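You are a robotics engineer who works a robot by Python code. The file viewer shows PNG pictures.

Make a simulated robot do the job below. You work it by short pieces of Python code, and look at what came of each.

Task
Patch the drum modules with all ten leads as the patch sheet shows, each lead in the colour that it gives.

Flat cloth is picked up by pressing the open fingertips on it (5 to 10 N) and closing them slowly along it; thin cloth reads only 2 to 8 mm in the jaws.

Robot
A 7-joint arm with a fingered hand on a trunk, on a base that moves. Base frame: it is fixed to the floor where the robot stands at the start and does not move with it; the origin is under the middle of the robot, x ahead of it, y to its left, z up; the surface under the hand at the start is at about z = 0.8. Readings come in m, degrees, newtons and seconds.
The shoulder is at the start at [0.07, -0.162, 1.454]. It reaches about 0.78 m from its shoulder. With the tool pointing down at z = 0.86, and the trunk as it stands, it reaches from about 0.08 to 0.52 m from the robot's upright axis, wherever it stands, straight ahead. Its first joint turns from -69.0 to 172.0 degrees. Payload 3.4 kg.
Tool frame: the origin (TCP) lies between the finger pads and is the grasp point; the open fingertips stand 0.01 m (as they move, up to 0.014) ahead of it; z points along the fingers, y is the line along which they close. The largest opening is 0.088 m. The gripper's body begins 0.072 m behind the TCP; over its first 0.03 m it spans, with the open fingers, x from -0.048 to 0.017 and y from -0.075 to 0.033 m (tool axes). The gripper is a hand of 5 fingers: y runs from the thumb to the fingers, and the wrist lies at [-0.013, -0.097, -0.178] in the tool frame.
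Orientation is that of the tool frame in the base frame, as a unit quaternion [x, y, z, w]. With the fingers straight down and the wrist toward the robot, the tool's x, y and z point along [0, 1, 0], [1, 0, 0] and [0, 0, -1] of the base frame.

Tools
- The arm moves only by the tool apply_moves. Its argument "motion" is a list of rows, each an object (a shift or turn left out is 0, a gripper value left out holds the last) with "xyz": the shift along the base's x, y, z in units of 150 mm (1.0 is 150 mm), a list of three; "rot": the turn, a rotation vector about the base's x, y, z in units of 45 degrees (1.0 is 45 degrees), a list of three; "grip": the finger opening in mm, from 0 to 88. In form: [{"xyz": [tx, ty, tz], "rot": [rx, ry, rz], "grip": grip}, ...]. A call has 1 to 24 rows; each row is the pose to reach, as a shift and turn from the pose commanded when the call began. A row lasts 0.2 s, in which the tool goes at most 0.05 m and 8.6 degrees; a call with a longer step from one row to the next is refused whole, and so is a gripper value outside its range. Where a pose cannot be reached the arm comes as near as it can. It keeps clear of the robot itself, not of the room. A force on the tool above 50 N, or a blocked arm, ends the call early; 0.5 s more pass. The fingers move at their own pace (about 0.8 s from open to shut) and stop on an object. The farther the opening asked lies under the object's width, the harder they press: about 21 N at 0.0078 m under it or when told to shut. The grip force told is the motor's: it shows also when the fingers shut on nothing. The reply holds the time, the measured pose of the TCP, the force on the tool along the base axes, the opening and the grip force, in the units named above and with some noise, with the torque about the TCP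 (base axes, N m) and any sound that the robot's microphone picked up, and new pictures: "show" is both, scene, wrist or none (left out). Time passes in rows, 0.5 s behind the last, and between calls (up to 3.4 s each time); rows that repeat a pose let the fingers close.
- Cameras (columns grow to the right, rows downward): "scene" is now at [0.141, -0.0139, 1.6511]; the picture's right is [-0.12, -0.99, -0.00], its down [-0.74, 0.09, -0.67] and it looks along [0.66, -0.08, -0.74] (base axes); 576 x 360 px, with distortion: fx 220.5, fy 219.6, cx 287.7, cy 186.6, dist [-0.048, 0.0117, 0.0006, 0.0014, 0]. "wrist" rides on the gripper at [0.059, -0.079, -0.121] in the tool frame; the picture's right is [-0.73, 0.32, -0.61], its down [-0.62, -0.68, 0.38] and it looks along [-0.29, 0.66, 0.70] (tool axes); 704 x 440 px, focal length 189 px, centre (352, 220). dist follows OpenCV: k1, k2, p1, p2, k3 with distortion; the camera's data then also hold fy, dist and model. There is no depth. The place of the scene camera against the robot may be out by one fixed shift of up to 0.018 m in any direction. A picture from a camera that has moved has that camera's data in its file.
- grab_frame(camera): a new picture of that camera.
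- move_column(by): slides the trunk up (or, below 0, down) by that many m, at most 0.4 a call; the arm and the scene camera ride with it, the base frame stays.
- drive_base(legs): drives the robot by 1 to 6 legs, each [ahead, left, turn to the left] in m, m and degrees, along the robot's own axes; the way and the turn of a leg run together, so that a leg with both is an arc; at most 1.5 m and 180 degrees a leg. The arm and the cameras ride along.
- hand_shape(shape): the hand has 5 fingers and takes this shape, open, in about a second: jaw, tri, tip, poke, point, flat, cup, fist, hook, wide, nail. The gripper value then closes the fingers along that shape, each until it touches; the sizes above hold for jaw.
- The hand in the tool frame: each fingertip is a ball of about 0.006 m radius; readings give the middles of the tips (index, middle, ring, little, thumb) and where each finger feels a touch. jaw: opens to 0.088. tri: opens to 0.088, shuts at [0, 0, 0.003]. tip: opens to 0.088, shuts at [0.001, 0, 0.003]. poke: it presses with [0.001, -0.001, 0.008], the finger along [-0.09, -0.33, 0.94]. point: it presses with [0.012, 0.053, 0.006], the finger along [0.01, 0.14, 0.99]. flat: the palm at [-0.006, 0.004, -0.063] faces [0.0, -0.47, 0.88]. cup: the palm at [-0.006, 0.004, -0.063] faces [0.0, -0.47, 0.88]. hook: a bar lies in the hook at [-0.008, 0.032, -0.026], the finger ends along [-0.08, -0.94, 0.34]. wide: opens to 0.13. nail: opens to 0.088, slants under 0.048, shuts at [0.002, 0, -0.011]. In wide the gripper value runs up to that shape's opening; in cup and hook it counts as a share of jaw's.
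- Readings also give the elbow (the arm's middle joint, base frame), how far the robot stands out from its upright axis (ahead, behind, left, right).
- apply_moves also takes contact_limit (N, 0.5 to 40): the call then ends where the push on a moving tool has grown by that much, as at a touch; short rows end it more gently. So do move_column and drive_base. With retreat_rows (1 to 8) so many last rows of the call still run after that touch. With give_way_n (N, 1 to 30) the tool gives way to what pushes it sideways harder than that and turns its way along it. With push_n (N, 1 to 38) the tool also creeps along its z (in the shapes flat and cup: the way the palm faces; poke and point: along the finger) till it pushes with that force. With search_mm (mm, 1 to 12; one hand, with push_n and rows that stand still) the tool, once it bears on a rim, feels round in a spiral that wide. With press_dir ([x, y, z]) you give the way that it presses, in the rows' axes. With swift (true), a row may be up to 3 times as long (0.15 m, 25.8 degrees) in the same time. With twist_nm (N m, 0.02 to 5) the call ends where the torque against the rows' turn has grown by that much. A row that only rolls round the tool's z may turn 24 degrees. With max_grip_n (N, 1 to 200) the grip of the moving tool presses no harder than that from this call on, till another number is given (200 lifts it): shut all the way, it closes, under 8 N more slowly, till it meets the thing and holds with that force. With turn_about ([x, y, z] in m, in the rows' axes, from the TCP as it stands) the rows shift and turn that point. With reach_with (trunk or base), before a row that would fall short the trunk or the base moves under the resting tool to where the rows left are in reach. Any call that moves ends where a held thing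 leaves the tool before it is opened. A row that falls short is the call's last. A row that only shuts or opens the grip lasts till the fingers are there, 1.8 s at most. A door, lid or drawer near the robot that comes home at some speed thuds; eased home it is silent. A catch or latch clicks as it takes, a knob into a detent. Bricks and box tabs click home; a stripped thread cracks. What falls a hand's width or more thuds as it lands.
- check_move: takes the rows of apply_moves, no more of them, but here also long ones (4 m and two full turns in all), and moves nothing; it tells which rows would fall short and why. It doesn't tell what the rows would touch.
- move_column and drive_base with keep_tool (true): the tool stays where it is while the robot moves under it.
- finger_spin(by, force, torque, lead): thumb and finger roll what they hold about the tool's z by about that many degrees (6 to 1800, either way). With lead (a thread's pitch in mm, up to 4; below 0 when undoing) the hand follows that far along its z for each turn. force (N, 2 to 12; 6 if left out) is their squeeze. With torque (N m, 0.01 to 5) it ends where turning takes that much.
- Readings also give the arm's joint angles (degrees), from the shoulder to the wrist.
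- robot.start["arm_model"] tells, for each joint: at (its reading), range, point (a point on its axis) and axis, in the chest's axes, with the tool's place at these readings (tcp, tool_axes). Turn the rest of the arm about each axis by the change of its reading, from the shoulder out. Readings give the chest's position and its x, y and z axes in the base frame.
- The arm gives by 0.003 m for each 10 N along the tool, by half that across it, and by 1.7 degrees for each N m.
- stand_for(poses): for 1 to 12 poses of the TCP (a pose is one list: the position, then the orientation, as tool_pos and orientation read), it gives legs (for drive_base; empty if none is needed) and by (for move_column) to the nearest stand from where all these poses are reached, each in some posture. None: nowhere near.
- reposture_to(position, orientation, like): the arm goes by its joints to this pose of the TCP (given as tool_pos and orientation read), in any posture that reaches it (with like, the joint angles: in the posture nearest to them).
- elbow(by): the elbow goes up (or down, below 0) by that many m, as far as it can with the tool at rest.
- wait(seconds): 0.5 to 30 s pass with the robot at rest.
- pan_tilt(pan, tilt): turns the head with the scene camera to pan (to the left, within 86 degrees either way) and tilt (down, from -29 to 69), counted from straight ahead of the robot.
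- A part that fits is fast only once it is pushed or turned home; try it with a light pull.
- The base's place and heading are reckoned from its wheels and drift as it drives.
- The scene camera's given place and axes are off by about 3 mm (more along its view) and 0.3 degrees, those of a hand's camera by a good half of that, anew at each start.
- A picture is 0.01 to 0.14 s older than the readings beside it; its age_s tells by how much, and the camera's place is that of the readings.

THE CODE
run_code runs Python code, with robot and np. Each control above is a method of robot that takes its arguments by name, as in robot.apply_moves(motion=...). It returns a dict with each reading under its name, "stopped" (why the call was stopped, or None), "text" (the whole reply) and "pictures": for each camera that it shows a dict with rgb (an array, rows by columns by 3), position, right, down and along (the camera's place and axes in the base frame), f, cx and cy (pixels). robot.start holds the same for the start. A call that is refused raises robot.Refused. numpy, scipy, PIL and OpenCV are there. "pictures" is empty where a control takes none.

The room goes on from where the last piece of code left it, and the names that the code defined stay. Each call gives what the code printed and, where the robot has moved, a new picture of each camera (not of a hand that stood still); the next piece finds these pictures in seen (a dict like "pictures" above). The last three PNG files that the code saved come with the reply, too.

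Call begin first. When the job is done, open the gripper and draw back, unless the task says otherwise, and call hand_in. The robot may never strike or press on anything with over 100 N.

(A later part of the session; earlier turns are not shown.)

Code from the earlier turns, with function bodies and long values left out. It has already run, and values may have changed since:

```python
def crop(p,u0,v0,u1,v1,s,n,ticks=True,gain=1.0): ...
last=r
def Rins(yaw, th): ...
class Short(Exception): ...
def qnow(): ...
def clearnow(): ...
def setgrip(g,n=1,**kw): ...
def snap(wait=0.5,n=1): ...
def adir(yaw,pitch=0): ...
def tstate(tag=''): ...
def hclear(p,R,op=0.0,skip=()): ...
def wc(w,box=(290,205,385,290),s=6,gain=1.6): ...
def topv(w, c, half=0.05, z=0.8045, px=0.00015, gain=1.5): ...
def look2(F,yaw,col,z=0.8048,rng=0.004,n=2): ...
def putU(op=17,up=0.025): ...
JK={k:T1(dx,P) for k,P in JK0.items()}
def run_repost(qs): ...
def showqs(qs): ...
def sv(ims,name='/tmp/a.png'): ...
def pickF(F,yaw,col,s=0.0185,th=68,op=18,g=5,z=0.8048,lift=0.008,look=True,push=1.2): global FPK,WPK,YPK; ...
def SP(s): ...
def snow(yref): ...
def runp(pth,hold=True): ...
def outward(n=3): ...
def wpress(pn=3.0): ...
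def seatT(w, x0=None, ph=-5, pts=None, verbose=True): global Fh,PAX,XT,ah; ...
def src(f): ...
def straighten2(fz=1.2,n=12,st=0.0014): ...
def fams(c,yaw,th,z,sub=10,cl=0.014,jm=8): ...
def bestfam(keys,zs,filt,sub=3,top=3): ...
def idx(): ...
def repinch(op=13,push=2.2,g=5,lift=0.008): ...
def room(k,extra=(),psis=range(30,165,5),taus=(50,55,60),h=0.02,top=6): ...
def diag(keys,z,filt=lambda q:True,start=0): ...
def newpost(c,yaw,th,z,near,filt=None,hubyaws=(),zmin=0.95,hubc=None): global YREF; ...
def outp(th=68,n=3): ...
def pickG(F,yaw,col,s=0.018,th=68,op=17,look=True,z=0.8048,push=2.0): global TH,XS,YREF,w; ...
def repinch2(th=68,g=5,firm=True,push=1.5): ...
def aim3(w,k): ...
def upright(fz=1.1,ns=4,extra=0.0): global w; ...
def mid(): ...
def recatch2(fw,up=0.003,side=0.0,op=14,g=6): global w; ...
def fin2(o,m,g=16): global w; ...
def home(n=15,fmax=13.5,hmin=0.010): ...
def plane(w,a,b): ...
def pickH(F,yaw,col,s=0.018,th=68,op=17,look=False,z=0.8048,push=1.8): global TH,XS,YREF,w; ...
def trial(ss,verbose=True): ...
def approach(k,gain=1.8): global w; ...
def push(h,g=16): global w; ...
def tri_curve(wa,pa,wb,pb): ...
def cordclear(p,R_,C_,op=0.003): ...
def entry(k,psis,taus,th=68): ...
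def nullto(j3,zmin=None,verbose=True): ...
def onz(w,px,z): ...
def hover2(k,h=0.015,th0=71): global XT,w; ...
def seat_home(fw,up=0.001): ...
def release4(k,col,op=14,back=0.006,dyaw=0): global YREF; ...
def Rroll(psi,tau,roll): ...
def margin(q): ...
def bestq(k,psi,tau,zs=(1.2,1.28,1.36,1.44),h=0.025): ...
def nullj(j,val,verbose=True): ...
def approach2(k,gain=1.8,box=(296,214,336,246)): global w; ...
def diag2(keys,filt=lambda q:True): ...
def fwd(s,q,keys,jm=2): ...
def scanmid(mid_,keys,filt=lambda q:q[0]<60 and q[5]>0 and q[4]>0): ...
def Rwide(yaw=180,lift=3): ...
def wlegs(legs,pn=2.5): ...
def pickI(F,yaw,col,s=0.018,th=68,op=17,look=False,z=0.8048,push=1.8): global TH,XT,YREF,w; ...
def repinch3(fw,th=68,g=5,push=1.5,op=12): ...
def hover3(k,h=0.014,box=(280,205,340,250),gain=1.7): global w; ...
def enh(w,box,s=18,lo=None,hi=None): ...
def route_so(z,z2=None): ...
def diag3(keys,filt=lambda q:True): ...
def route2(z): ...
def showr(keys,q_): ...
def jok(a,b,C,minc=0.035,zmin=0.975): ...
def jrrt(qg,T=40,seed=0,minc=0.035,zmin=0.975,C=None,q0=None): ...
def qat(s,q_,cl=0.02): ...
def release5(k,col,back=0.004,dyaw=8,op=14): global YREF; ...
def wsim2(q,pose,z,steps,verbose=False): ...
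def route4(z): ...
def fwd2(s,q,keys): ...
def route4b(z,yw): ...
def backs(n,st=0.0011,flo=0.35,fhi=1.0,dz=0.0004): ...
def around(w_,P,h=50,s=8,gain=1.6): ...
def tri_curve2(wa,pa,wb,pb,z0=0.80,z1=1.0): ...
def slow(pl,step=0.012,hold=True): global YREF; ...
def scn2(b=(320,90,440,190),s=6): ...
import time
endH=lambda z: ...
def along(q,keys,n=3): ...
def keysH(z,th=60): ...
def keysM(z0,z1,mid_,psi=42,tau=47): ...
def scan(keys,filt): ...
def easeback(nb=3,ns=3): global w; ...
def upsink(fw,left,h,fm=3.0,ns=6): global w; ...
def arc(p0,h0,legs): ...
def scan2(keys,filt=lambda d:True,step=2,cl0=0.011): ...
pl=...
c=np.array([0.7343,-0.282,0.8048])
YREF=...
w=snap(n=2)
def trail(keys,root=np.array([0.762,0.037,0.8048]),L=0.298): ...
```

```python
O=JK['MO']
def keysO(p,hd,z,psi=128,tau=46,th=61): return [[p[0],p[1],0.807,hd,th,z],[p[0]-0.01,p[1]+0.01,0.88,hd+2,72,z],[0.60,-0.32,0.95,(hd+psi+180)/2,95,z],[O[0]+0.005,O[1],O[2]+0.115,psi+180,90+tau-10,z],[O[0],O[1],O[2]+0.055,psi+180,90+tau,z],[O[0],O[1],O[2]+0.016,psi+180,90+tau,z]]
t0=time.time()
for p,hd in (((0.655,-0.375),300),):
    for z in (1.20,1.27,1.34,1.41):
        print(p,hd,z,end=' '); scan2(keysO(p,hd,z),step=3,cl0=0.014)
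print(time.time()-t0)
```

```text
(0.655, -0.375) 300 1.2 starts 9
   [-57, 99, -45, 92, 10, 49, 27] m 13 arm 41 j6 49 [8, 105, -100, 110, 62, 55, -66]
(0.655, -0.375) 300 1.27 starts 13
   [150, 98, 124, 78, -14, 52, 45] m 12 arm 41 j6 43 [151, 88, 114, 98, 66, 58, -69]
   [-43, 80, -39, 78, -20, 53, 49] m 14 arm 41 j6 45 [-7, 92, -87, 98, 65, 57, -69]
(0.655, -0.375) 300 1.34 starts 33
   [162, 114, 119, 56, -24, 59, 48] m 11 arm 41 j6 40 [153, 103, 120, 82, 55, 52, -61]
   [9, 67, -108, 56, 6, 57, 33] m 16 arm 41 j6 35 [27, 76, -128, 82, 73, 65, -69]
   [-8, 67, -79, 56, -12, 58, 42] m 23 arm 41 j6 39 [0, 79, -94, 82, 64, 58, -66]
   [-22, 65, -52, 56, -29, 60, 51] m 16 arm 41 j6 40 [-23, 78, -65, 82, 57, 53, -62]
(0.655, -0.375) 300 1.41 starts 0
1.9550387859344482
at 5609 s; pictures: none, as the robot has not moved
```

```python
ks=[[0.725,-0.285,0.83,92,76,1.44],[0.66,-0.305,0.85,98,76,1.44],[0.63,-0.355,0.85,102,76,1.44],[0.635,-0.40,0.84,105,76,1.44],[0.67,-0.42,0.835,108,76,1.44]]
print(trail(ks))
if trial(ks):
    ok=slow(ks,step=0.012); print(ok,outp(76))
w=snap(n=2); sv([topv(w,(0.70,-0.14),half=0.12,px=0.0003),wc(w)])
```

```text
(array([ 0.717, -0.108]), 73)
    [0.725, -0.285, 0.83, 92.0, 76.0, 1.44] m 20 arm 18 hand 26 wall [-36, 27, 10, 64, -3, -55, 152]
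    [0.66, -0.305, 0.85, 98.0, 76.0, 1.44] m 15 arm 30 hand 39 wall [-39, 24, 7, 82, -9, -66, 152]
    [0.63, -0.355, 0.85, 102.0, 76.0, 1.44] m 12 arm 37 hand 31 case [-42, 17, 5, 88, -18, -69, 153]
    [0.635, -0.4, 0.84, 105.0, 76.0, 1.44] m 13 arm 14 hand 39 case [-45, 11, 5, 88, -27, -64, 154]
    [0.67, -0.42, 0.835, 108.0, 76.0, 1.44] m 16 arm 8 hand 44 table [-49, 10, 6, 84, -31, -55, 156]
   [0.725, -0.285, 0.83, 92.0, 76.0, 1.44] w 5.2 f 2.8 F [ 0.4  0.2 -0.6] [-36, 27, 10, 64, -3, -54, 152] 0.021 
   [0.66, -0.305, 0.85, 98.0, 76.0, 1.44] w 6.0 f 2.9 F [ 0.2 -0.8 -0.4] [-39, 22, 9, 82, -10, -66, 150] 0.060 
   [0.63, -0.355, 0.85, 102.0, 76.0, 1.44] w 5.2 f 3.0 F [-0.1  1.1 -0.2] [-41, 13, 11, 89, -21, -67, 147] 0.074 
   [0.635, -0.4, 0.84, 105.0, 76.0, 1.44] w 5.2 f 2.7 F [0.2 0.  0.1] [-45, 8, 8, 87, -28, -61, 151] 0.073 
   [0.67, -0.42, 0.835, 108.0, 76.0, 1.44] w 5.2 f 3.1 F [ 0.2  0.3 -0.7] [-49, 9, 7, 83, -31, -54, 155] 0.060 
True 2.718966925692095
at 5622 s; pictures: scene, wrist, a.png
```

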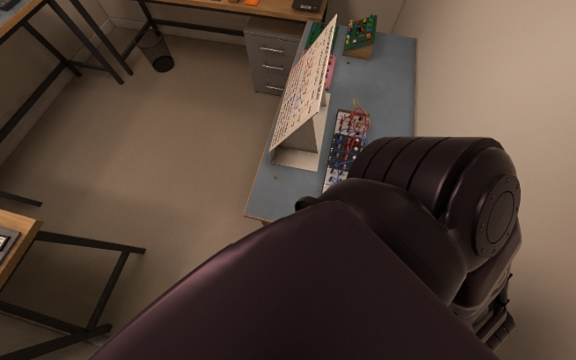

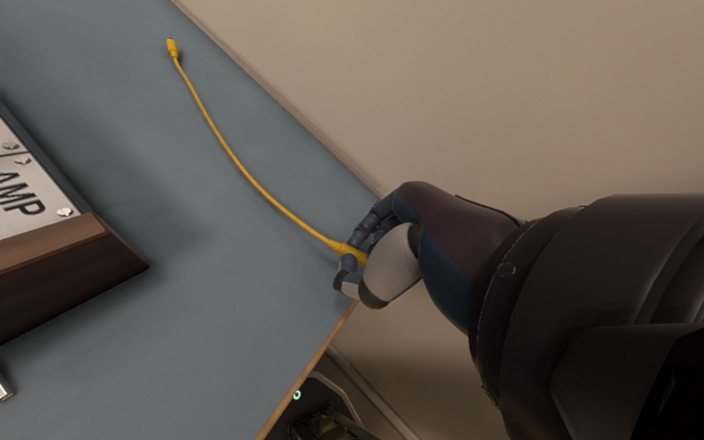

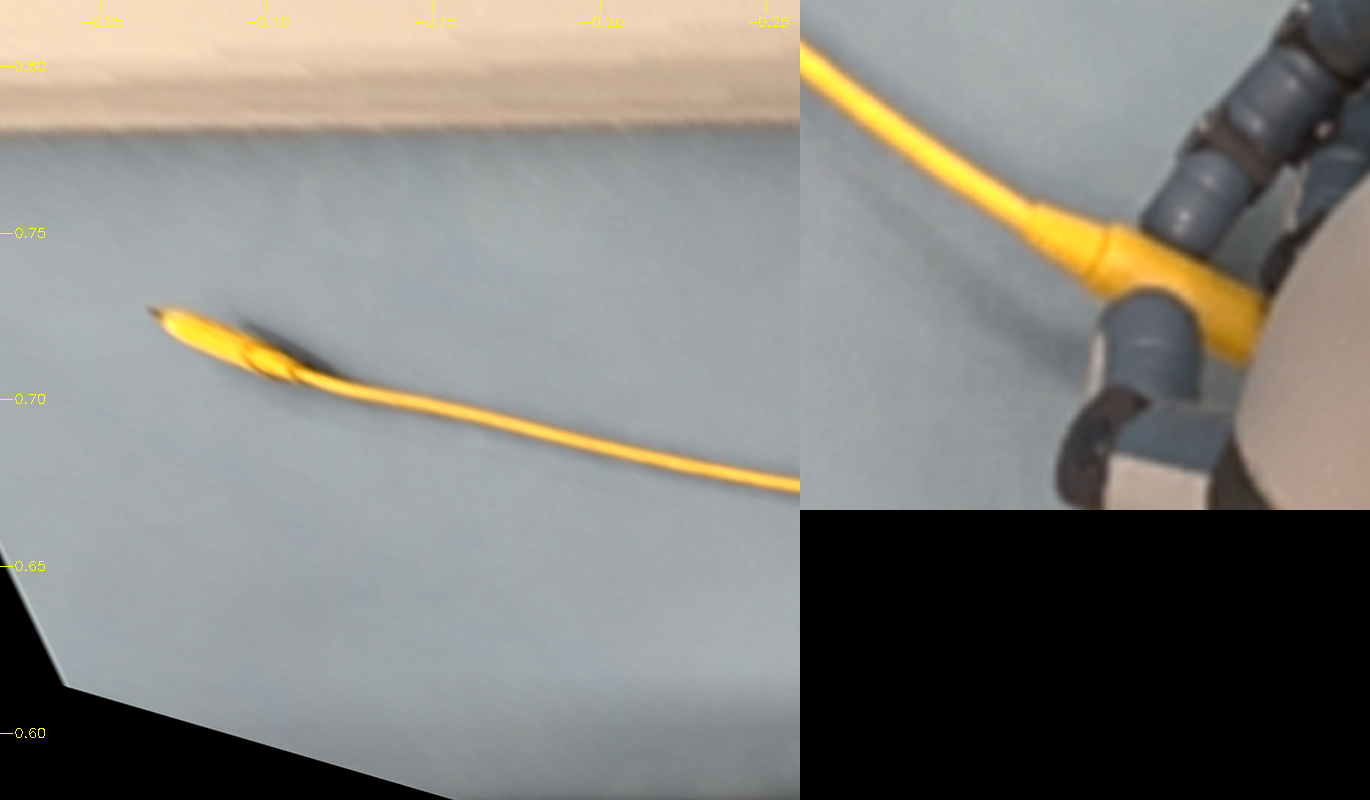

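```python
ks=[[0.66,-0.40,0.83,116,76,1.44],[0.652,-0.385,0.818,124,76,1.44]]
if trial(ks):
    ok=slow(ks,step=0.008); print(ok,outp(76))
    putU(op=19,up=0.025); w=snap(n=3); sv([topv(w,(0.655,-0.37),half=0.06)])
```

```text
[0.66, -0.4, 0.83, 116.0, 76.0, 1.44] m 18 arm 11 hand 39 table [-48, 12, 6, 81, -34, -50, 153]
    [0.652, -0.385, 0.818, 124.0, 76.0, 1.44] m 19 arm 20 hand 27 table [-45, 14, 4, 77, -38, -45, 153]
   [0.66, -0.4, 0.83, 116.0, 76.0, 1.44] w 4.0 f 3.0 F [-0.1 -1.5 -1.3] [-48, 12, 6, 81, -34, -50, 153] 0.056 
   [0.652, -0.385, 0.818, 124.0, 76.0, 1.44] w 3.5 f 3.5 F [-0.5  0.   0.1] [-45, 13, 4, 76, -39, -45, 153] 0.061 
True 2.6392052941850115
at 5632 s; pictures: scene, wrist, a.png
```

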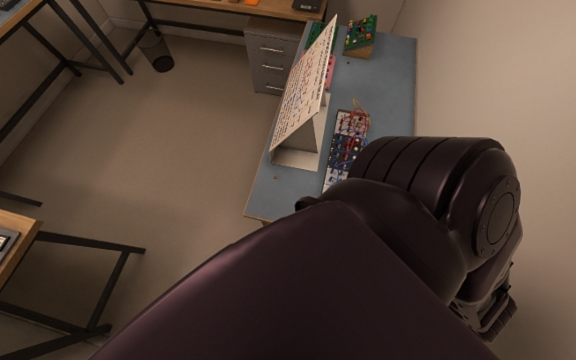

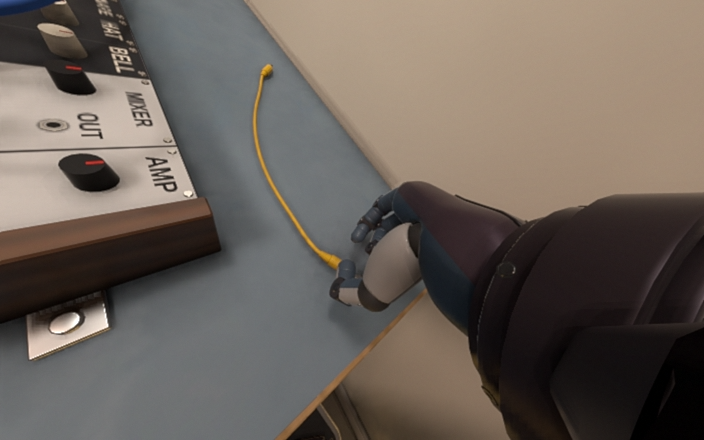

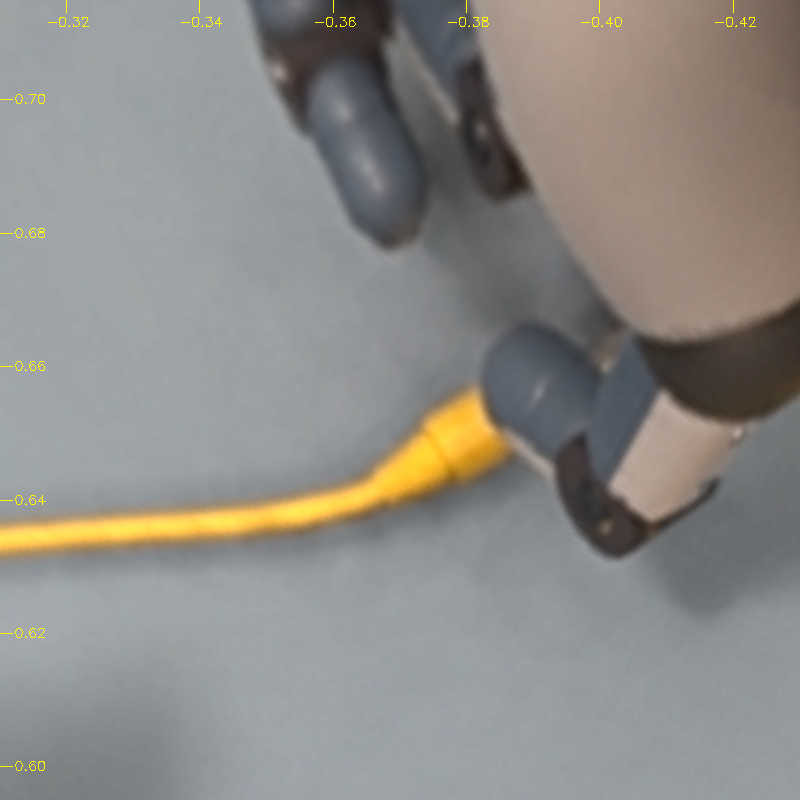

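```python
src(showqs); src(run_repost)
pl=[[0.655,-0.36,0.88,130,76,1.44],[0.64,-0.25,0.96,145,78,1.44],[0.61,-0.18,1.0,165,82,1.44]]
if trial(pl):
    runp([np.array(x,float) for x in pl],hold=False)
    for z in (1.44,1.38):
        s_,F_=fams([0.60,-0.30,1.0],295,85,z,cl=0.02); print(z,[np.round(np.degrees(q)).astype(int).tolist() for q in F_])
```

```text
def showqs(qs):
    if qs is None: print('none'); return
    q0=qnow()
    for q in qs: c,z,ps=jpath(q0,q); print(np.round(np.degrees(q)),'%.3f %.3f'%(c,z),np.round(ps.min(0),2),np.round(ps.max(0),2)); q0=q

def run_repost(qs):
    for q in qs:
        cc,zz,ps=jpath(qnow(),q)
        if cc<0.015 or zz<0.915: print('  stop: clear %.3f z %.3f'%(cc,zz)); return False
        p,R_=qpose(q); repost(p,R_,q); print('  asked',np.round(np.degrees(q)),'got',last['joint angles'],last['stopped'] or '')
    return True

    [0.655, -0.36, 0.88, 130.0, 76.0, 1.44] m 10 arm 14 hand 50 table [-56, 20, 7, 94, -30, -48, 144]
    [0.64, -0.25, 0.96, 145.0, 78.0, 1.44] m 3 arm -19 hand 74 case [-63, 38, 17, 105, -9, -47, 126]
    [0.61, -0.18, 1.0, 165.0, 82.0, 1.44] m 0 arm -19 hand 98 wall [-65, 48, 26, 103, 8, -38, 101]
at 5632 s; pictures: none, as the robot has not moved
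```

```python
pl=[[0.655,-0.37,0.865,126,76,1.44],[0.655,-0.22,0.875,130,76,1.44]]
if trial(pl):
    runp([np.array(x,float) for x in pl],hold=False); nullto(48)
    pl=[[0.645,-0.19,0.96,145,78,1.44],[0.61,-0.18,1.0,165,82,1.44]]
    if trial(pl): runp([np.array(x,float) for x in pl],hold=False)
for z in (1.44,1.38):
    s_,F_=fams([0.60,-0.30,1.0],295,85,z,cl=0.02); print(z,[np.round(np.degrees(q)).astype(int).tolist() for q in F_])
```

```text
[0.655, -0.37, 0.865, 126.0, 76.0, 1.44] m 13 arm 26 hand 49 table [-53, 17, 7, 91, -31, -49, 146]
    [0.655, -0.22, 0.875, 130.0, 76.0, 1.44] m 13 arm 25 hand 57 case [-42, 35, 8, 78, -10, -44, 134]
   [0.66, -0.37, 0.86, 126.0, 76.0, 1.44] w 19.5 f 0.1 [-53, 17, 6, 91, -31, -50, 146] 0.029
   [0.66, -0.22, 0.88, 130.0, 76.0, 1.44] w 19.5 f 0.1 [-42, 35, 7, 78, -11, -44, 135] 0.038
  null 2 [-29.6, 9.5, 43.1, 78.2, -8.8, -37.2, 84.8] 0.084
    [0.645, -0.19, 0.96, 145.0, 78.0, 1.44] m 23 arm 23 hand 63 case [-43, 20, 40, 95, 9, -46, 75]
    [0.61, -0.18, 1.0, 165.0, 82.0, 1.44] m 15 arm 8 hand 96 wall [-51, 30, 37, 103, 19, -44, 65]
   [0.64, -0.19, 0.96, 145.0, 78.0, 1.44] w 19.5 f 0.1 [-42, 19, 40, 96, 8, -46, 74] 0.051
   elbow by -0.033 -> [0.671, -0.5421, 1.2024]
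   [0.61, -0.18, 1.0, 165.0, 82.0, 1.44] w 19.5 f 0.0 [-44, 22, 44, 103, 21, -49, 49] 0.040
1.44 [[-13, 92, -75, 88, 20, 41, 13], [52, 93, -137, 88, 13, 40, 19]]
1.38 [[-50, 108, -54, 98, 45, 50, -5], [0, 103, -88, 98, 19, 41, 14], [52, 108, -124, 98, -12, 40, 39], [94, 57, 138, 98, 70, 70, -20], [140, 74, 120, 98, 39, 47, -1], [94, 57, 138, 98, -110, -70, 160]]
at 5642 s; pictures: scene, wrist
```

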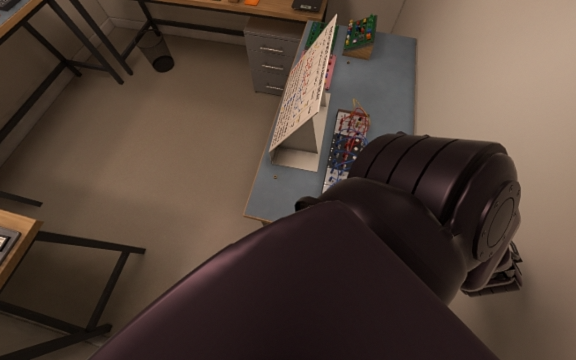

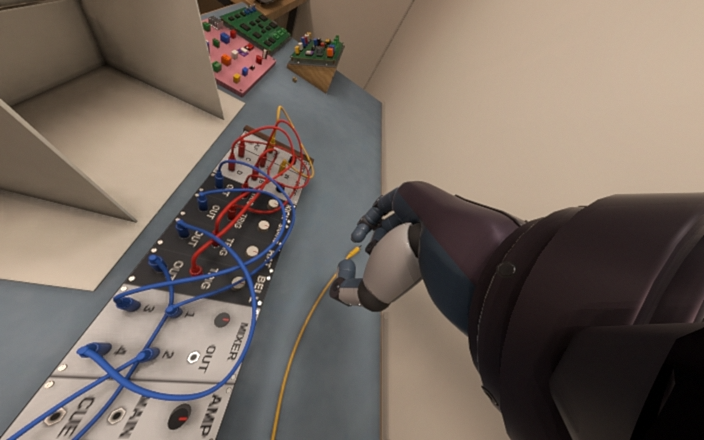

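```python
tg=[0.60,-0.30,1.0,295,85,1.44]; qg=qat(tg,(-8,92,-82,88,18,41,15)); print(np.round(np.degrees(qg)))
best=None
for seed in range(3):
    qs=jrrt(qg,zmin=0.975,minc=0.035,seed=seed,T=25)
    if qs is not None:
        L=sum(np.degrees(np.abs(b-a).max()) for a,b in zip([qnow()]+qs[:-1],qs)); print(seed,len(qs),round(L))
        if best is None or L<best[0]: best=(L,qs)
if best: qs=best[1]; showqs(qs)
```

```text
[-13.  92. -75.  88.  20.  41.  13.]
  found in 0s 3 legs
0 4 178
  found in 1s 4 legs
1 5 163
  found in 1s 3 legs
2 4 143
[-38.  37.  26.  95.  14. -19.  52.] 0.037 0.979 [ 0.47 -0.18  0.99] [ 0.61 -0.1   1.02]
[-39.  67.   2.  65.  25.   8.  30.] 0.038 0.976 [ 0.47 -0.1   0.99] [ 0.57 -0.02  1.02]
[-39.  96. -22.  35.  36.  34.   8.] 0.051 0.992 [ 0.57 -0.02  1.  ] [0.65 0.13 1.23]
[-13.  92. -75.  88.  20.  41.  13.] 0.052 0.980 [ 0.6  -0.3   0.99] [0.65 0.13 1.23]
at 5642 s; pictures: none, as the robot has not moved
```

```python
ok=run_repost(qs); YREF=295; print(snow(YREF))
Fy=np.array([0.659,-0.397,0.8048]); Pk=Fy-adir(301)*0.0175
pl=[[0.62,-0.33,0.96,298,76,1.44],[0.62,-0.33,0.96,298,76,1.34],[Pk[0]-0.004,Pk[1]+0.007,0.87,301,63,1.34],[Pk[0]-0.005,Pk[1]+0.008,0.835,301,61,1.34]]
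if ok and trial(pl):
    runp([np.array(x,float) for x in pl],hold=False); setgrip(19)
    F,y_,rms,w=look2(Fy,301,'y',rng=0.008); sv([IML,topv(w,Pk[:2],half=0.05)])
```

```text
asked [-38.  37.  26.  95.  14. -19.  52.] got [-37.8, 36.8, 25.9, 96.0, 13.4, -19.5, 52.1] 
  asked [-39.  67.   2.  65.  25.   8.  30.] got [-40.1, 66.4, 3.4, 66.5, 28.2, 7.2, 26.5] 
  asked [-39.  96. -22.  35.  36.  34.   8.] got [-48.1, 93.7, -6.7, 33.3, 26.6, 33.7, 11.2] 
  asked [-13.  92. -75.  88.  20.  41.  13.] got [-54.0, 91.6, -35.9, 86.7, 22.5, 41.0, 11.5] 
[  0.6018  -0.2991   1.0074 294.8434  84.7876   1.457 ]
    [0.62, -0.33, 0.96, 298.0, 76.0, 1.44] m 14 arm 60 hand 66 wall [-42, 80, -39, 78, -8, 44, 36]
    [0.62, -0.33, 0.96, 298.0, 76.0, 1.34] m 14 arm 60 hand 66 wall [-48, 106, -55, 98, 31, 48, 6]
    [0.646, -0.375, 0.87, 301.0, 63.0, 1.34] m 15 arm 50 hand 34 case [-41, 79, -41, 79, -21, 50, 49]
    [0.645, -0.374, 0.835, 301.0, 61.0, 1.34] m 25 arm 51 hand 17 case [-31, 70, -44, 68, -31, 56, 55]
   [0.62, -0.33, 0.96, 298.0, 76.0, 1.44] w 19.5 f 0.1 [-40, 78, -38, 76, -13, 44, 38] 0.061
   [0.62, -0.33, 0.96, 298.0, 76.0, 1.34] w 19.5 f 0.1 [-47, 107, -56, 99, 32, 48, 5] 0.062
   [0.65, -0.37, 0.87, 301.0, 63.0, 1.34] w 19.5 f 0.0 [-39, 80, -44, 79, -19, 50, 48] 0.051
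   [0.64, -0.37, 0.84, 301.0, 61.0, 1.34] w 19.5 f 0.1 [-30, 72, -47, 69, -29, 55, 54] 0.054
  plug [ 0.6601 -0.3982  0.8048] yaw 299.5 rms 0.12 | edge [-0.5 -0.2] -0.2
at 5656 s; pictures: scene, wrist, a.png
```

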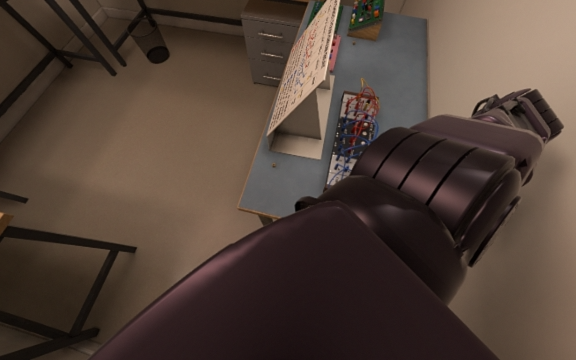

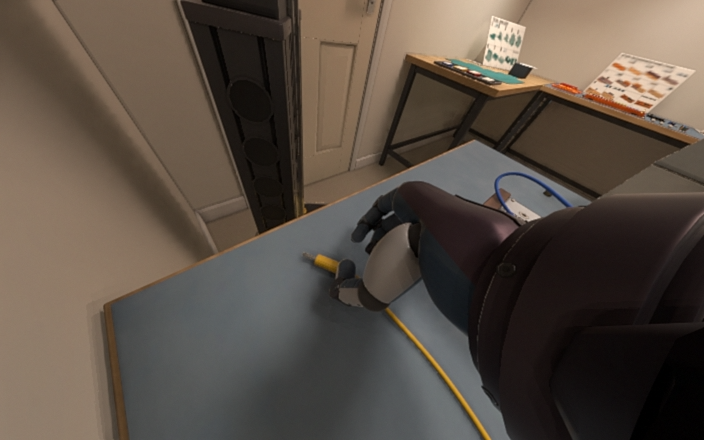

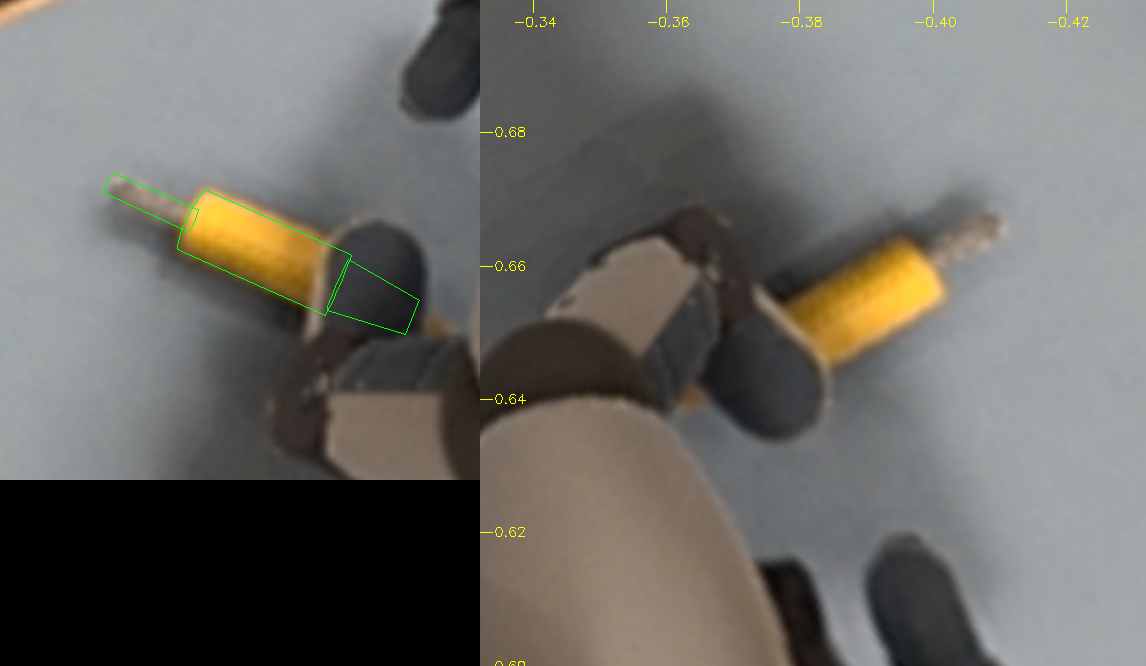

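```python
Fy=np.array([0.6598,-0.3983,0.8048]); Pk=Fy-adir(299.5)*0.0175
for th in (61,65): print(th,hclear(*SP(np.r_[Pk[:2],0.807,299.5,th,1.34]),0.009))
KO_=[[Pk[0],Pk[1],0.807,299.5,63,1.34],[0.645,-0.37,0.88,302,74,1.34],[0.60,-0.32,0.95,304,95,1.34],[O[0]+0.005,O[1]+0.003,O[2]+0.125,308,124,1.34],[O[0],O[1]+0.003,O[2]+0.056,308,136,1.34],[O[0],O[1],O[2]+0.016,308,136,1.34]]
ok=trial(KO_)
if ok: ok=pickI(Fy,299.5,'y',th=63,s=0.0175,push=2.4); print(ok,last['joint angles'])
```

```text
61 (0.0079, 'table')
65 (0.0101, 'table')
    [0.651, -0.383, 0.807, 299.5, 63.0, 1.34] m 25 arm 44 hand 9 table [-28, 65, -46, 60, -30, 56, 50]
    [0.645, -0.37, 0.88, 302.0, 74.0, 1.34] m 12 arm 38 hand 19 table [-54, 86, -37, 86, 1, 41, 24]
    [0.6, -0.32, 0.95, 304.0, 95.0, 1.34] m 10 arm 41 hand 48 wall [-43, 105, -61, 103, 49, 46, -27]
    [0.534, -0.257, 0.971, 308.0, 124.0, 1.34] m 25 arm 63 hand 70 wall [-31, 104, -66, 105, 64, 54, -56]
    [0.529, -0.257, 0.902, 308.0, 136.0, 1.34] m 26 arm 75 hand 22 M2 [-29, 86, -63, 91, 62, 55, -66]
    [0.529, -0.26, 0.862, 308.0, 136.0, 1.34] m 26 arm 68 hand 7 case [-25, 77, -62, 82, 56, 53, -62]
  down -0.2  shut -0.4 w 6.4 f 2.8 Fz 1.8 sep 19.2 I[  3.4   7.4 -11.4] T[  1.2 -11.6 -12.5] t0[-1.5 -3.   2. ] t4[0.6 4.9 1.2]
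  lift w 4.8 f 2.7 Fz -0.1 sep 18.0 I[ 3.2  7.4 -9.7] T[  2.1 -10.4 -12.2] t0[-1.3 -4.3 -0.1] t4[-0.1  3.9  2.3]
  outward 3.5
  z 0.8072
  shut w 6.6 f 4.5 Fz 2.9 sep 17.5 I[  2.7   7.7 -10.6] T[  2.2  -9.8 -11.5] t0[-1.7 -0.1  1.9] t4[-1.   3.9  1. ]
  lift w 6.1 f 3.0 Fz -0.2 sep 18.7 I[  3.9   8.8 -10.1] T[  2.2  -9.8 -11.5] t0[-1.  -4.7  0.2] t4[0.3 4.7 0.2]
  outward 0.9
  seat s 16.6 z -9.2 theta 69.8 ym -0.5 tip [31.1 -3.2  1.3] n 46 rms 0.92
True [-30.0, 67.2, -46.2, 63.6, -28.2, 54.9, 49.5]
at 5673 s; pictures: scene, wrist, a.png
```

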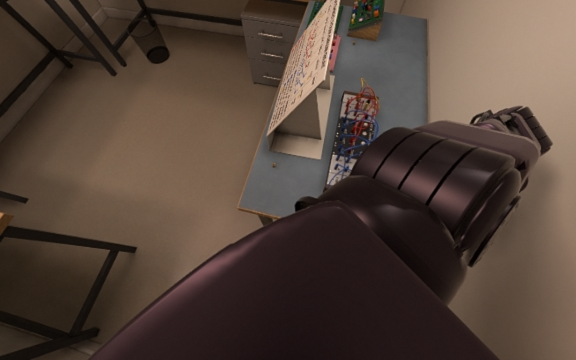

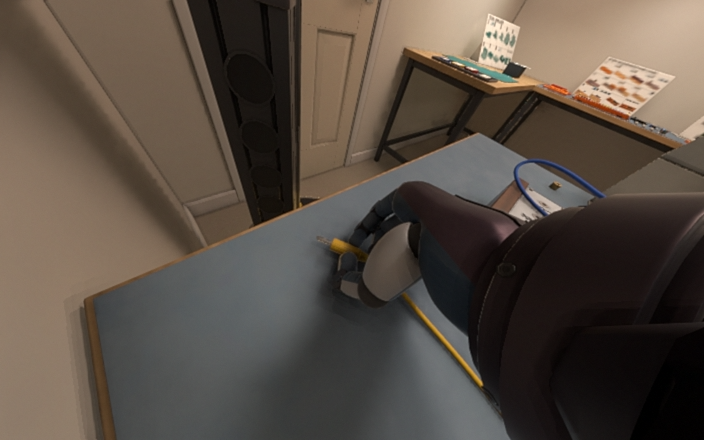

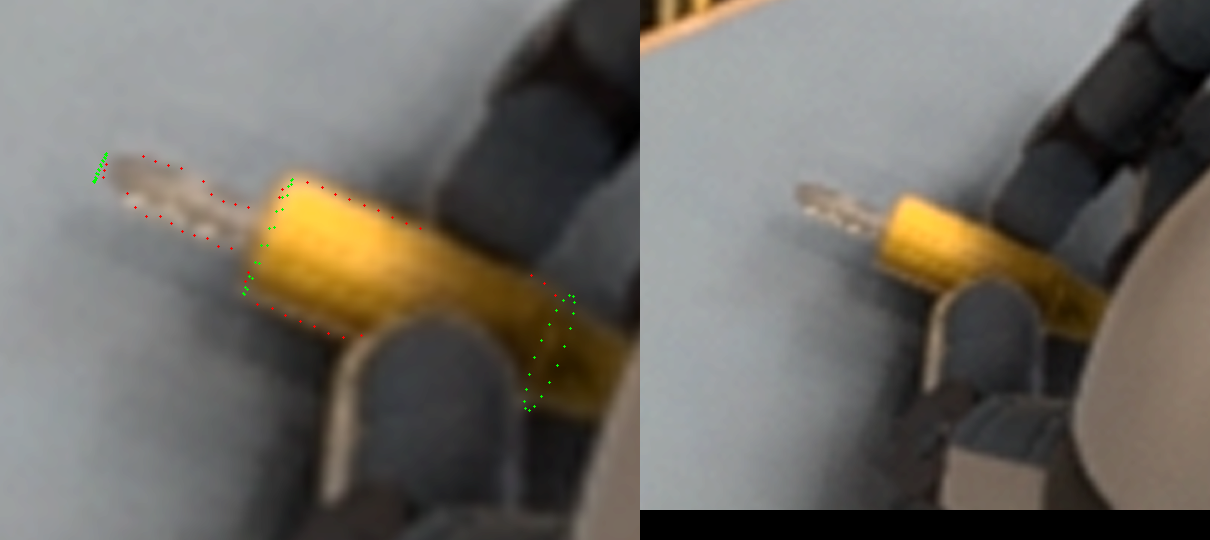

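```python
pl=[[0.645,-0.36,0.88,302,74,1.34],[0.595,-0.305,0.945,304,95,1.34],[O[0]+0.004,O[1]+0.006,0.958,308,122,1.34]]
ok=trial(pl); ims=[]
for t in pl:
    if not ok: break
    ok=slow([t],step=0.016); w=snap(n=1,wait=0); ims.append(wc(w))
print(ok,outp(69)); sv(ims[-3:])
```

```text
[0.645, -0.36, 0.88, 302.0, 74.0, 1.34] m 13 arm 38 hand 25 case [-53, 85, -37, 85, -1, 42, 26]
    [0.595, -0.305, 0.945, 304.0, 95.0, 1.34] m 12 arm 42 hand 49 wall [-43, 104, -58, 101, 45, 45, -21]
    [0.533, -0.254, 0.958, 308.0, 122.0, 1.34] m 25 arm 68 hand 74 M2 [-31, 102, -64, 103, 61, 50, -52]
   [0.645, -0.36, 0.88, 302.0, 74.0, 1.34] w 6.1 f 2.9 F [-0.3 -1.5 -0.2] [-53, 86, -37, 85, -1, 42, 26] 0.040 
   [0.595, -0.305, 0.945, 304.0, 95.0, 1.34] w 6.1 f 3.2 F [ 0.4 -0.7  1. ] [-46, 103, -55, 100, 46, 44, -22] 0.063 
   [0.533, -0.254, 0.958, 308.0, 122.0, 1.34] w 6.1 f 2.8 F [-0.6 -0.1  0.9] [-33, 101, -61, 103, 63, 49, -54] 0.096 
True 1.148290761019993
at 5689 s; pictures: scene, wrist, a.png
```

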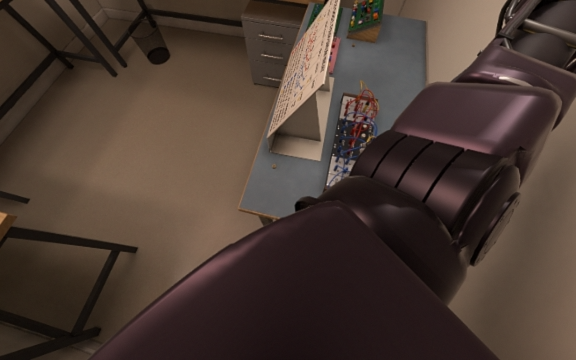

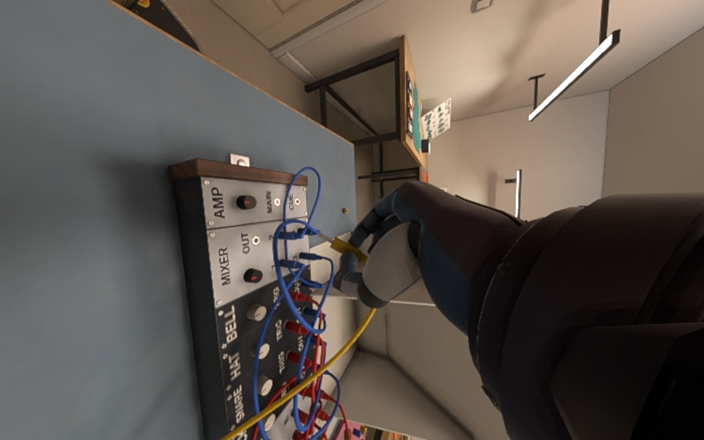

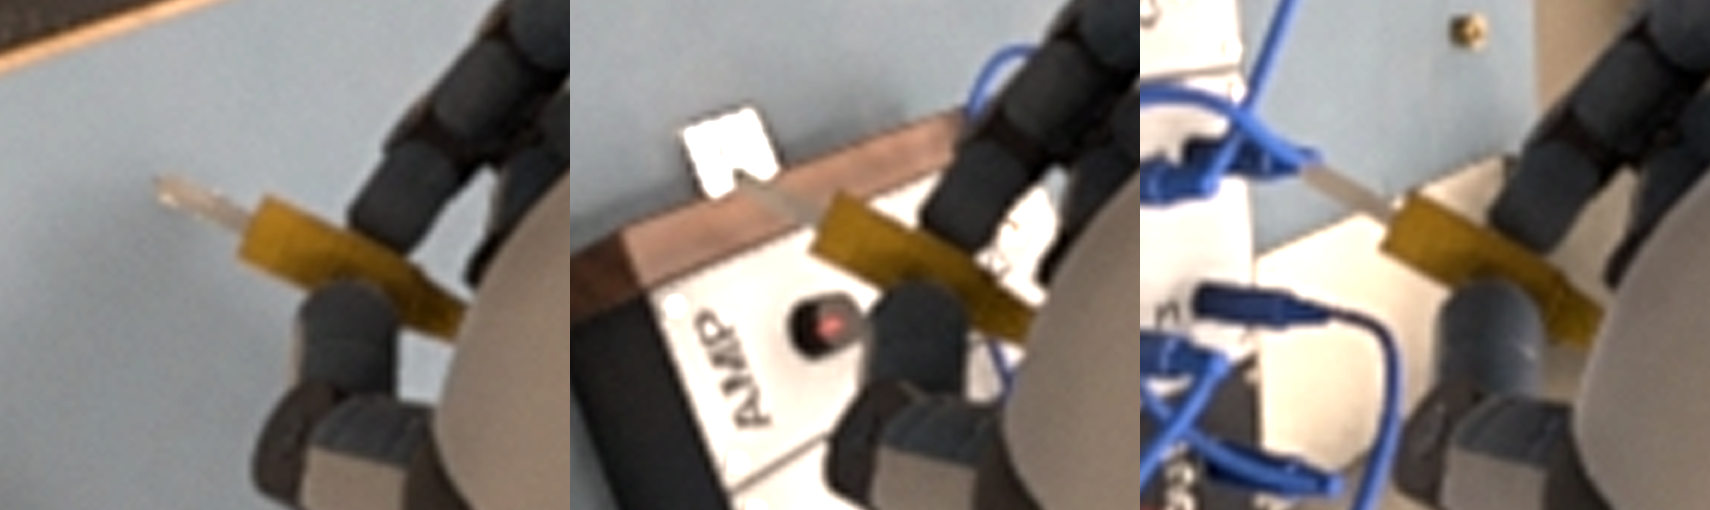

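```python
w=snap(n=3); XT=(16.5,-9.2,78); im=seatT(w); sv([im]); entry('MO',(120,125,130,135),(52,58,64),th=round(XT[2]))
```

```text
seat s 16.9 z -9.1 theta 80.2 ym -0.5 tip [32.9 -3.2 -3.9] n 48 rms 0.73
120 52: -1M2/13M2/7M2/10M2 | 58: 2M2/13M2/7M2/10M2 | 64: 5M2/13M2/7M2/10M2
125 52: 0M2/15M2/9M2/12M2 | 58: 3M2/15M2/9M2/12knob | 64: 6M2/14knob/9M2/8knob
130 52: 2M2/16M2/11M2/11knob | 58: 5M2/15knob/11M2/10knob | 64: 8M2/13knob/11M2/7knob
135 52: 3M2/15knob/12M2/10knob | 58: 6M2/13knob/12M2/8knob | 64: 9M2/12knob/12M2/6knob
at 5695 s; pictures: scene, wrist, a.png
```

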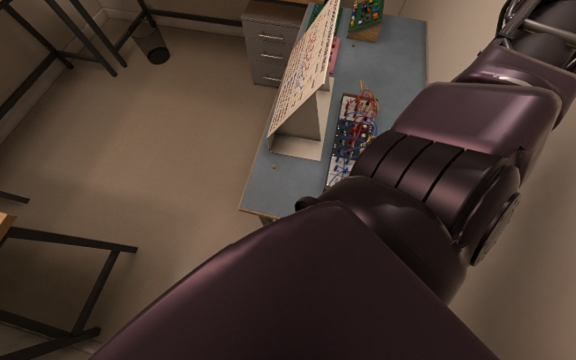

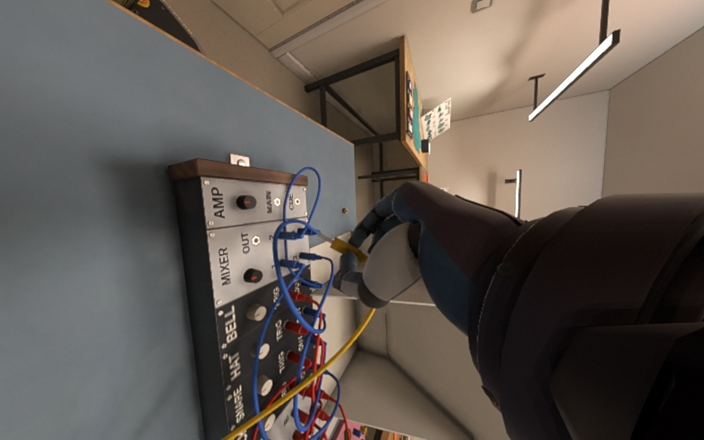

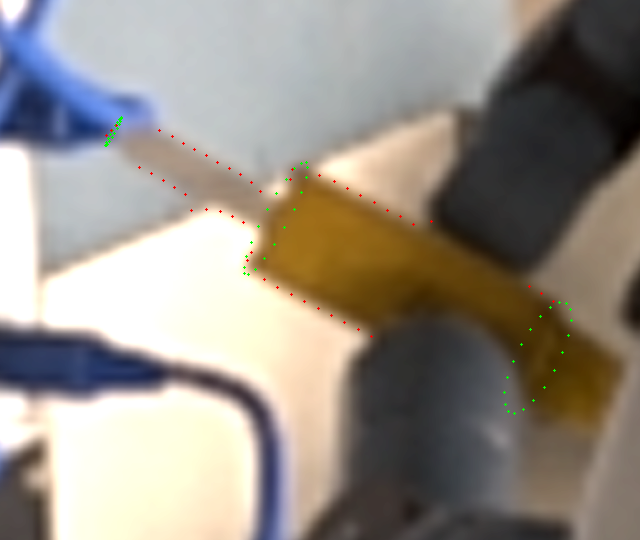

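```python
k_='MO'; PSI_=133; TAU=64; R=Rins(PSI_,TAU); f_=adir(PSI_)*0.009
pl=[[O[0]+f_[0],O[1]+f_[1]+0.003,0.95,313,140,1.34],[O[0]+f_[0],O[1]+f_[1]+0.003,0.925,313,154,1.34],[O[0]+f_[0],O[1]+f_[1]+0.002,O[2]+0.056,313,154,1.34]]
ok=trial(pl+[[O[0],O[1],O[2]+0.014,313,154,1.34]])
if ok: ok=slow(pl,step=0.008)
w=snap(n=3); im=seatT(w); tstate(); print(outward(2)); sv([im,crop(w,260,190,380,290,8,None,gain=1.6,ticks=True)])
```

```text
[0.523, -0.251, 0.95, 313.0, 140.0, 1.34] m 19 arm 75 hand 64 M2 [-31, 94, -63, 97, 62, 62, -70]
    [0.523, -0.251, 0.925, 313.0, 154.0, 1.34] m 10 arm 58 hand 39 M2 [-30, 82, -62, 86, 60, 71, -78]
    [0.523, -0.252, 0.902, 313.0, 154.0, 1.34] m 11 arm 58 hand 17 M2 [-29, 77, -61, 80, 56, 69, -75]
    [0.529, -0.26, 0.86, 313.0, 154.0, 1.34] m 12 arm 51 hand 2 knob [-27, 67, -59, 68, 50, 69, -71]
  seat s 17.0 z -9.0 theta 80.3 ym -0.5 tip [32.9 -3.2 -3.8] n 48 rms 0.69
 w 5.6 f 2.8 Fz -0.3 sep 18.7 I[  3.9   8.8 -10.1] T[  2.2  -9.8 -11.5] t0[-1.1 -3.7  0.8] t4[-0.1  4.1  1. ]
0.0026794155958077795
at 5698 s; pictures: scene, wrist, a.png
```

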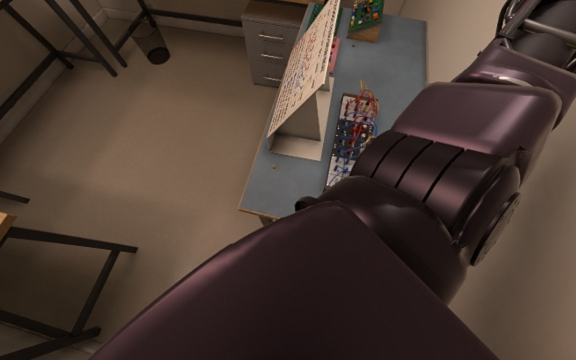

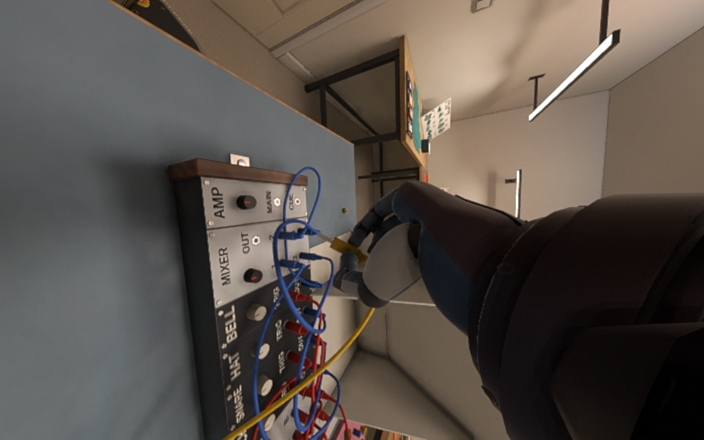

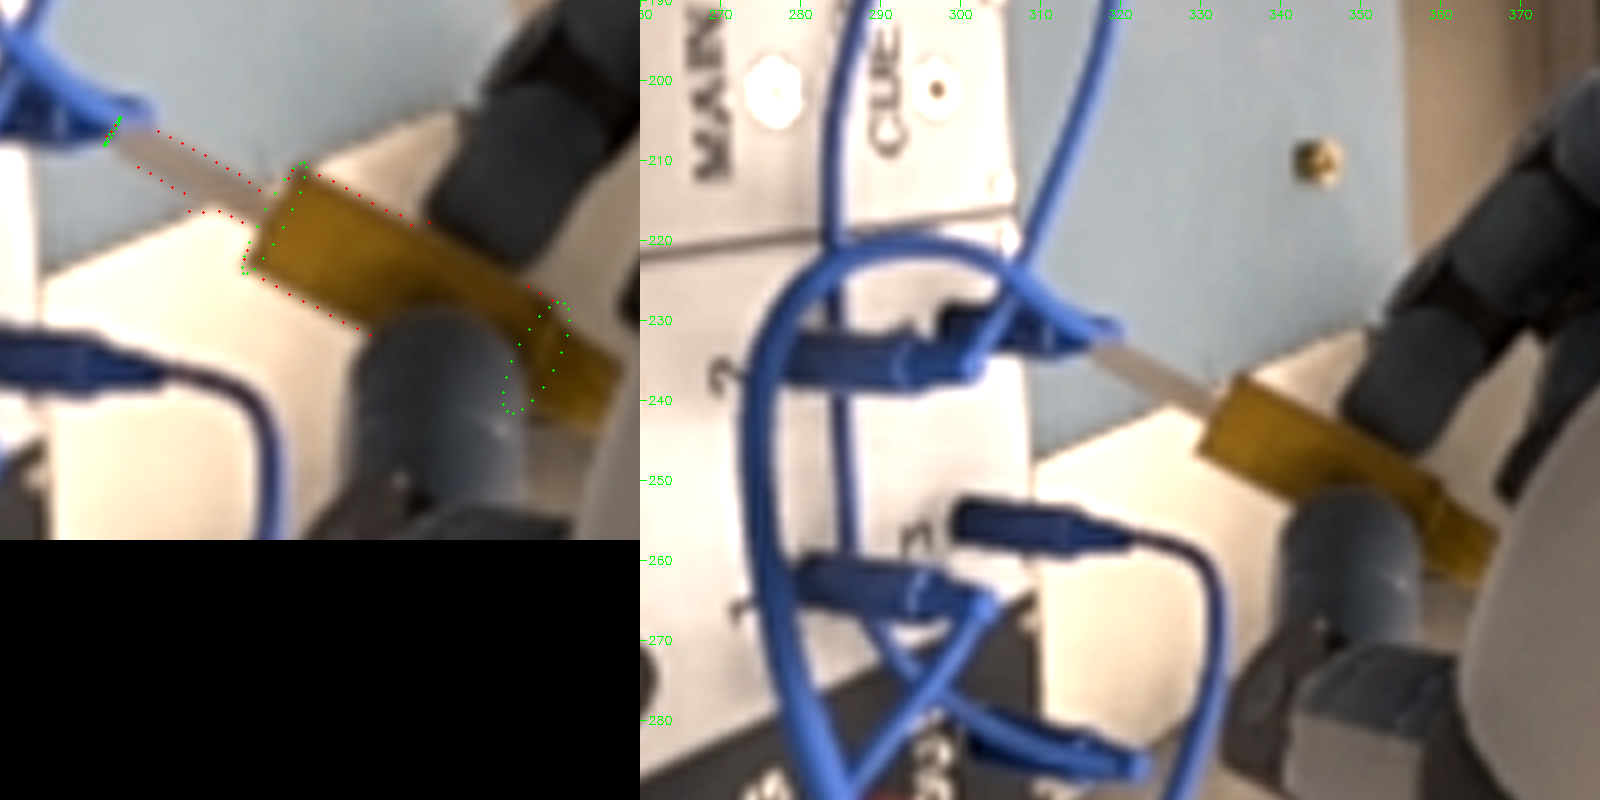

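```python
TAU=62; R=Rins(PSI_,TAU); pl[1][4]=152; pl[2][4]=152
ok=trial(pl)
if ok: ok=slow(pl,step=0.008)
w=snap(n=3); im=seatT(w); tstate(); print(outward(2)); sv([im,crop(w,260,190,380,290,8,None,gain=1.6,ticks=True)])
```

```text
[0.523, -0.251, 0.95, 313.0, 140.0, 1.34] m 19 arm 75 hand 64 M2 [-31, 94, -63, 97, 62, 62, -70]
    [0.523, -0.251, 0.925, 313.0, 152.0, 1.34] m 12 arm 60 hand 39 M2 [-30, 83, -62, 87, 60, 69, -76]
    [0.523, -0.252, 0.902, 313.0, 152.0, 1.34] m 13 arm 60 hand 18 M2 [-29, 78, -61, 81, 56, 67, -74]
   [0.523, -0.251, 0.95, 313.0, 140.0, 1.34] w 5.6 f 3.2 F [ 1.2 -0.9 -1.2] [-31, 92, -63, 95, 61, 61, -69] 0.073 
   [0.523, -0.251, 0.925, 313.0, 152.0, 1.34] w 5.6 f 3.0 F [-0.6 -0.7 -0.2] [-30, 82, -62, 85, 59, 68, -76] 0.060 
   [0.523, -0.252, 0.902, 313.0, 152.0, 1.34] w 5.6 f 2.5 F [-0.5 -0.2 -0.6] [-28, 76, -61, 79, 56, 67, -73] 0.059 
  seat s 17.1 z -9.4 theta 77.0 ym -0.5 tip [32.7 -3.2 -2.5] n 43 rms 0.71
 w 5.6 f 2.7 Fz 0.1 sep 18.7 I[  3.9   8.8 -10.1] T[  2.2  -9.8 -11.5] t0[-1.1 -4.   0.6] t4[-0.8  5.3  1.6]
0.0028922503524241886
at 5707 s; pictures: scene, wrist, a.png
```

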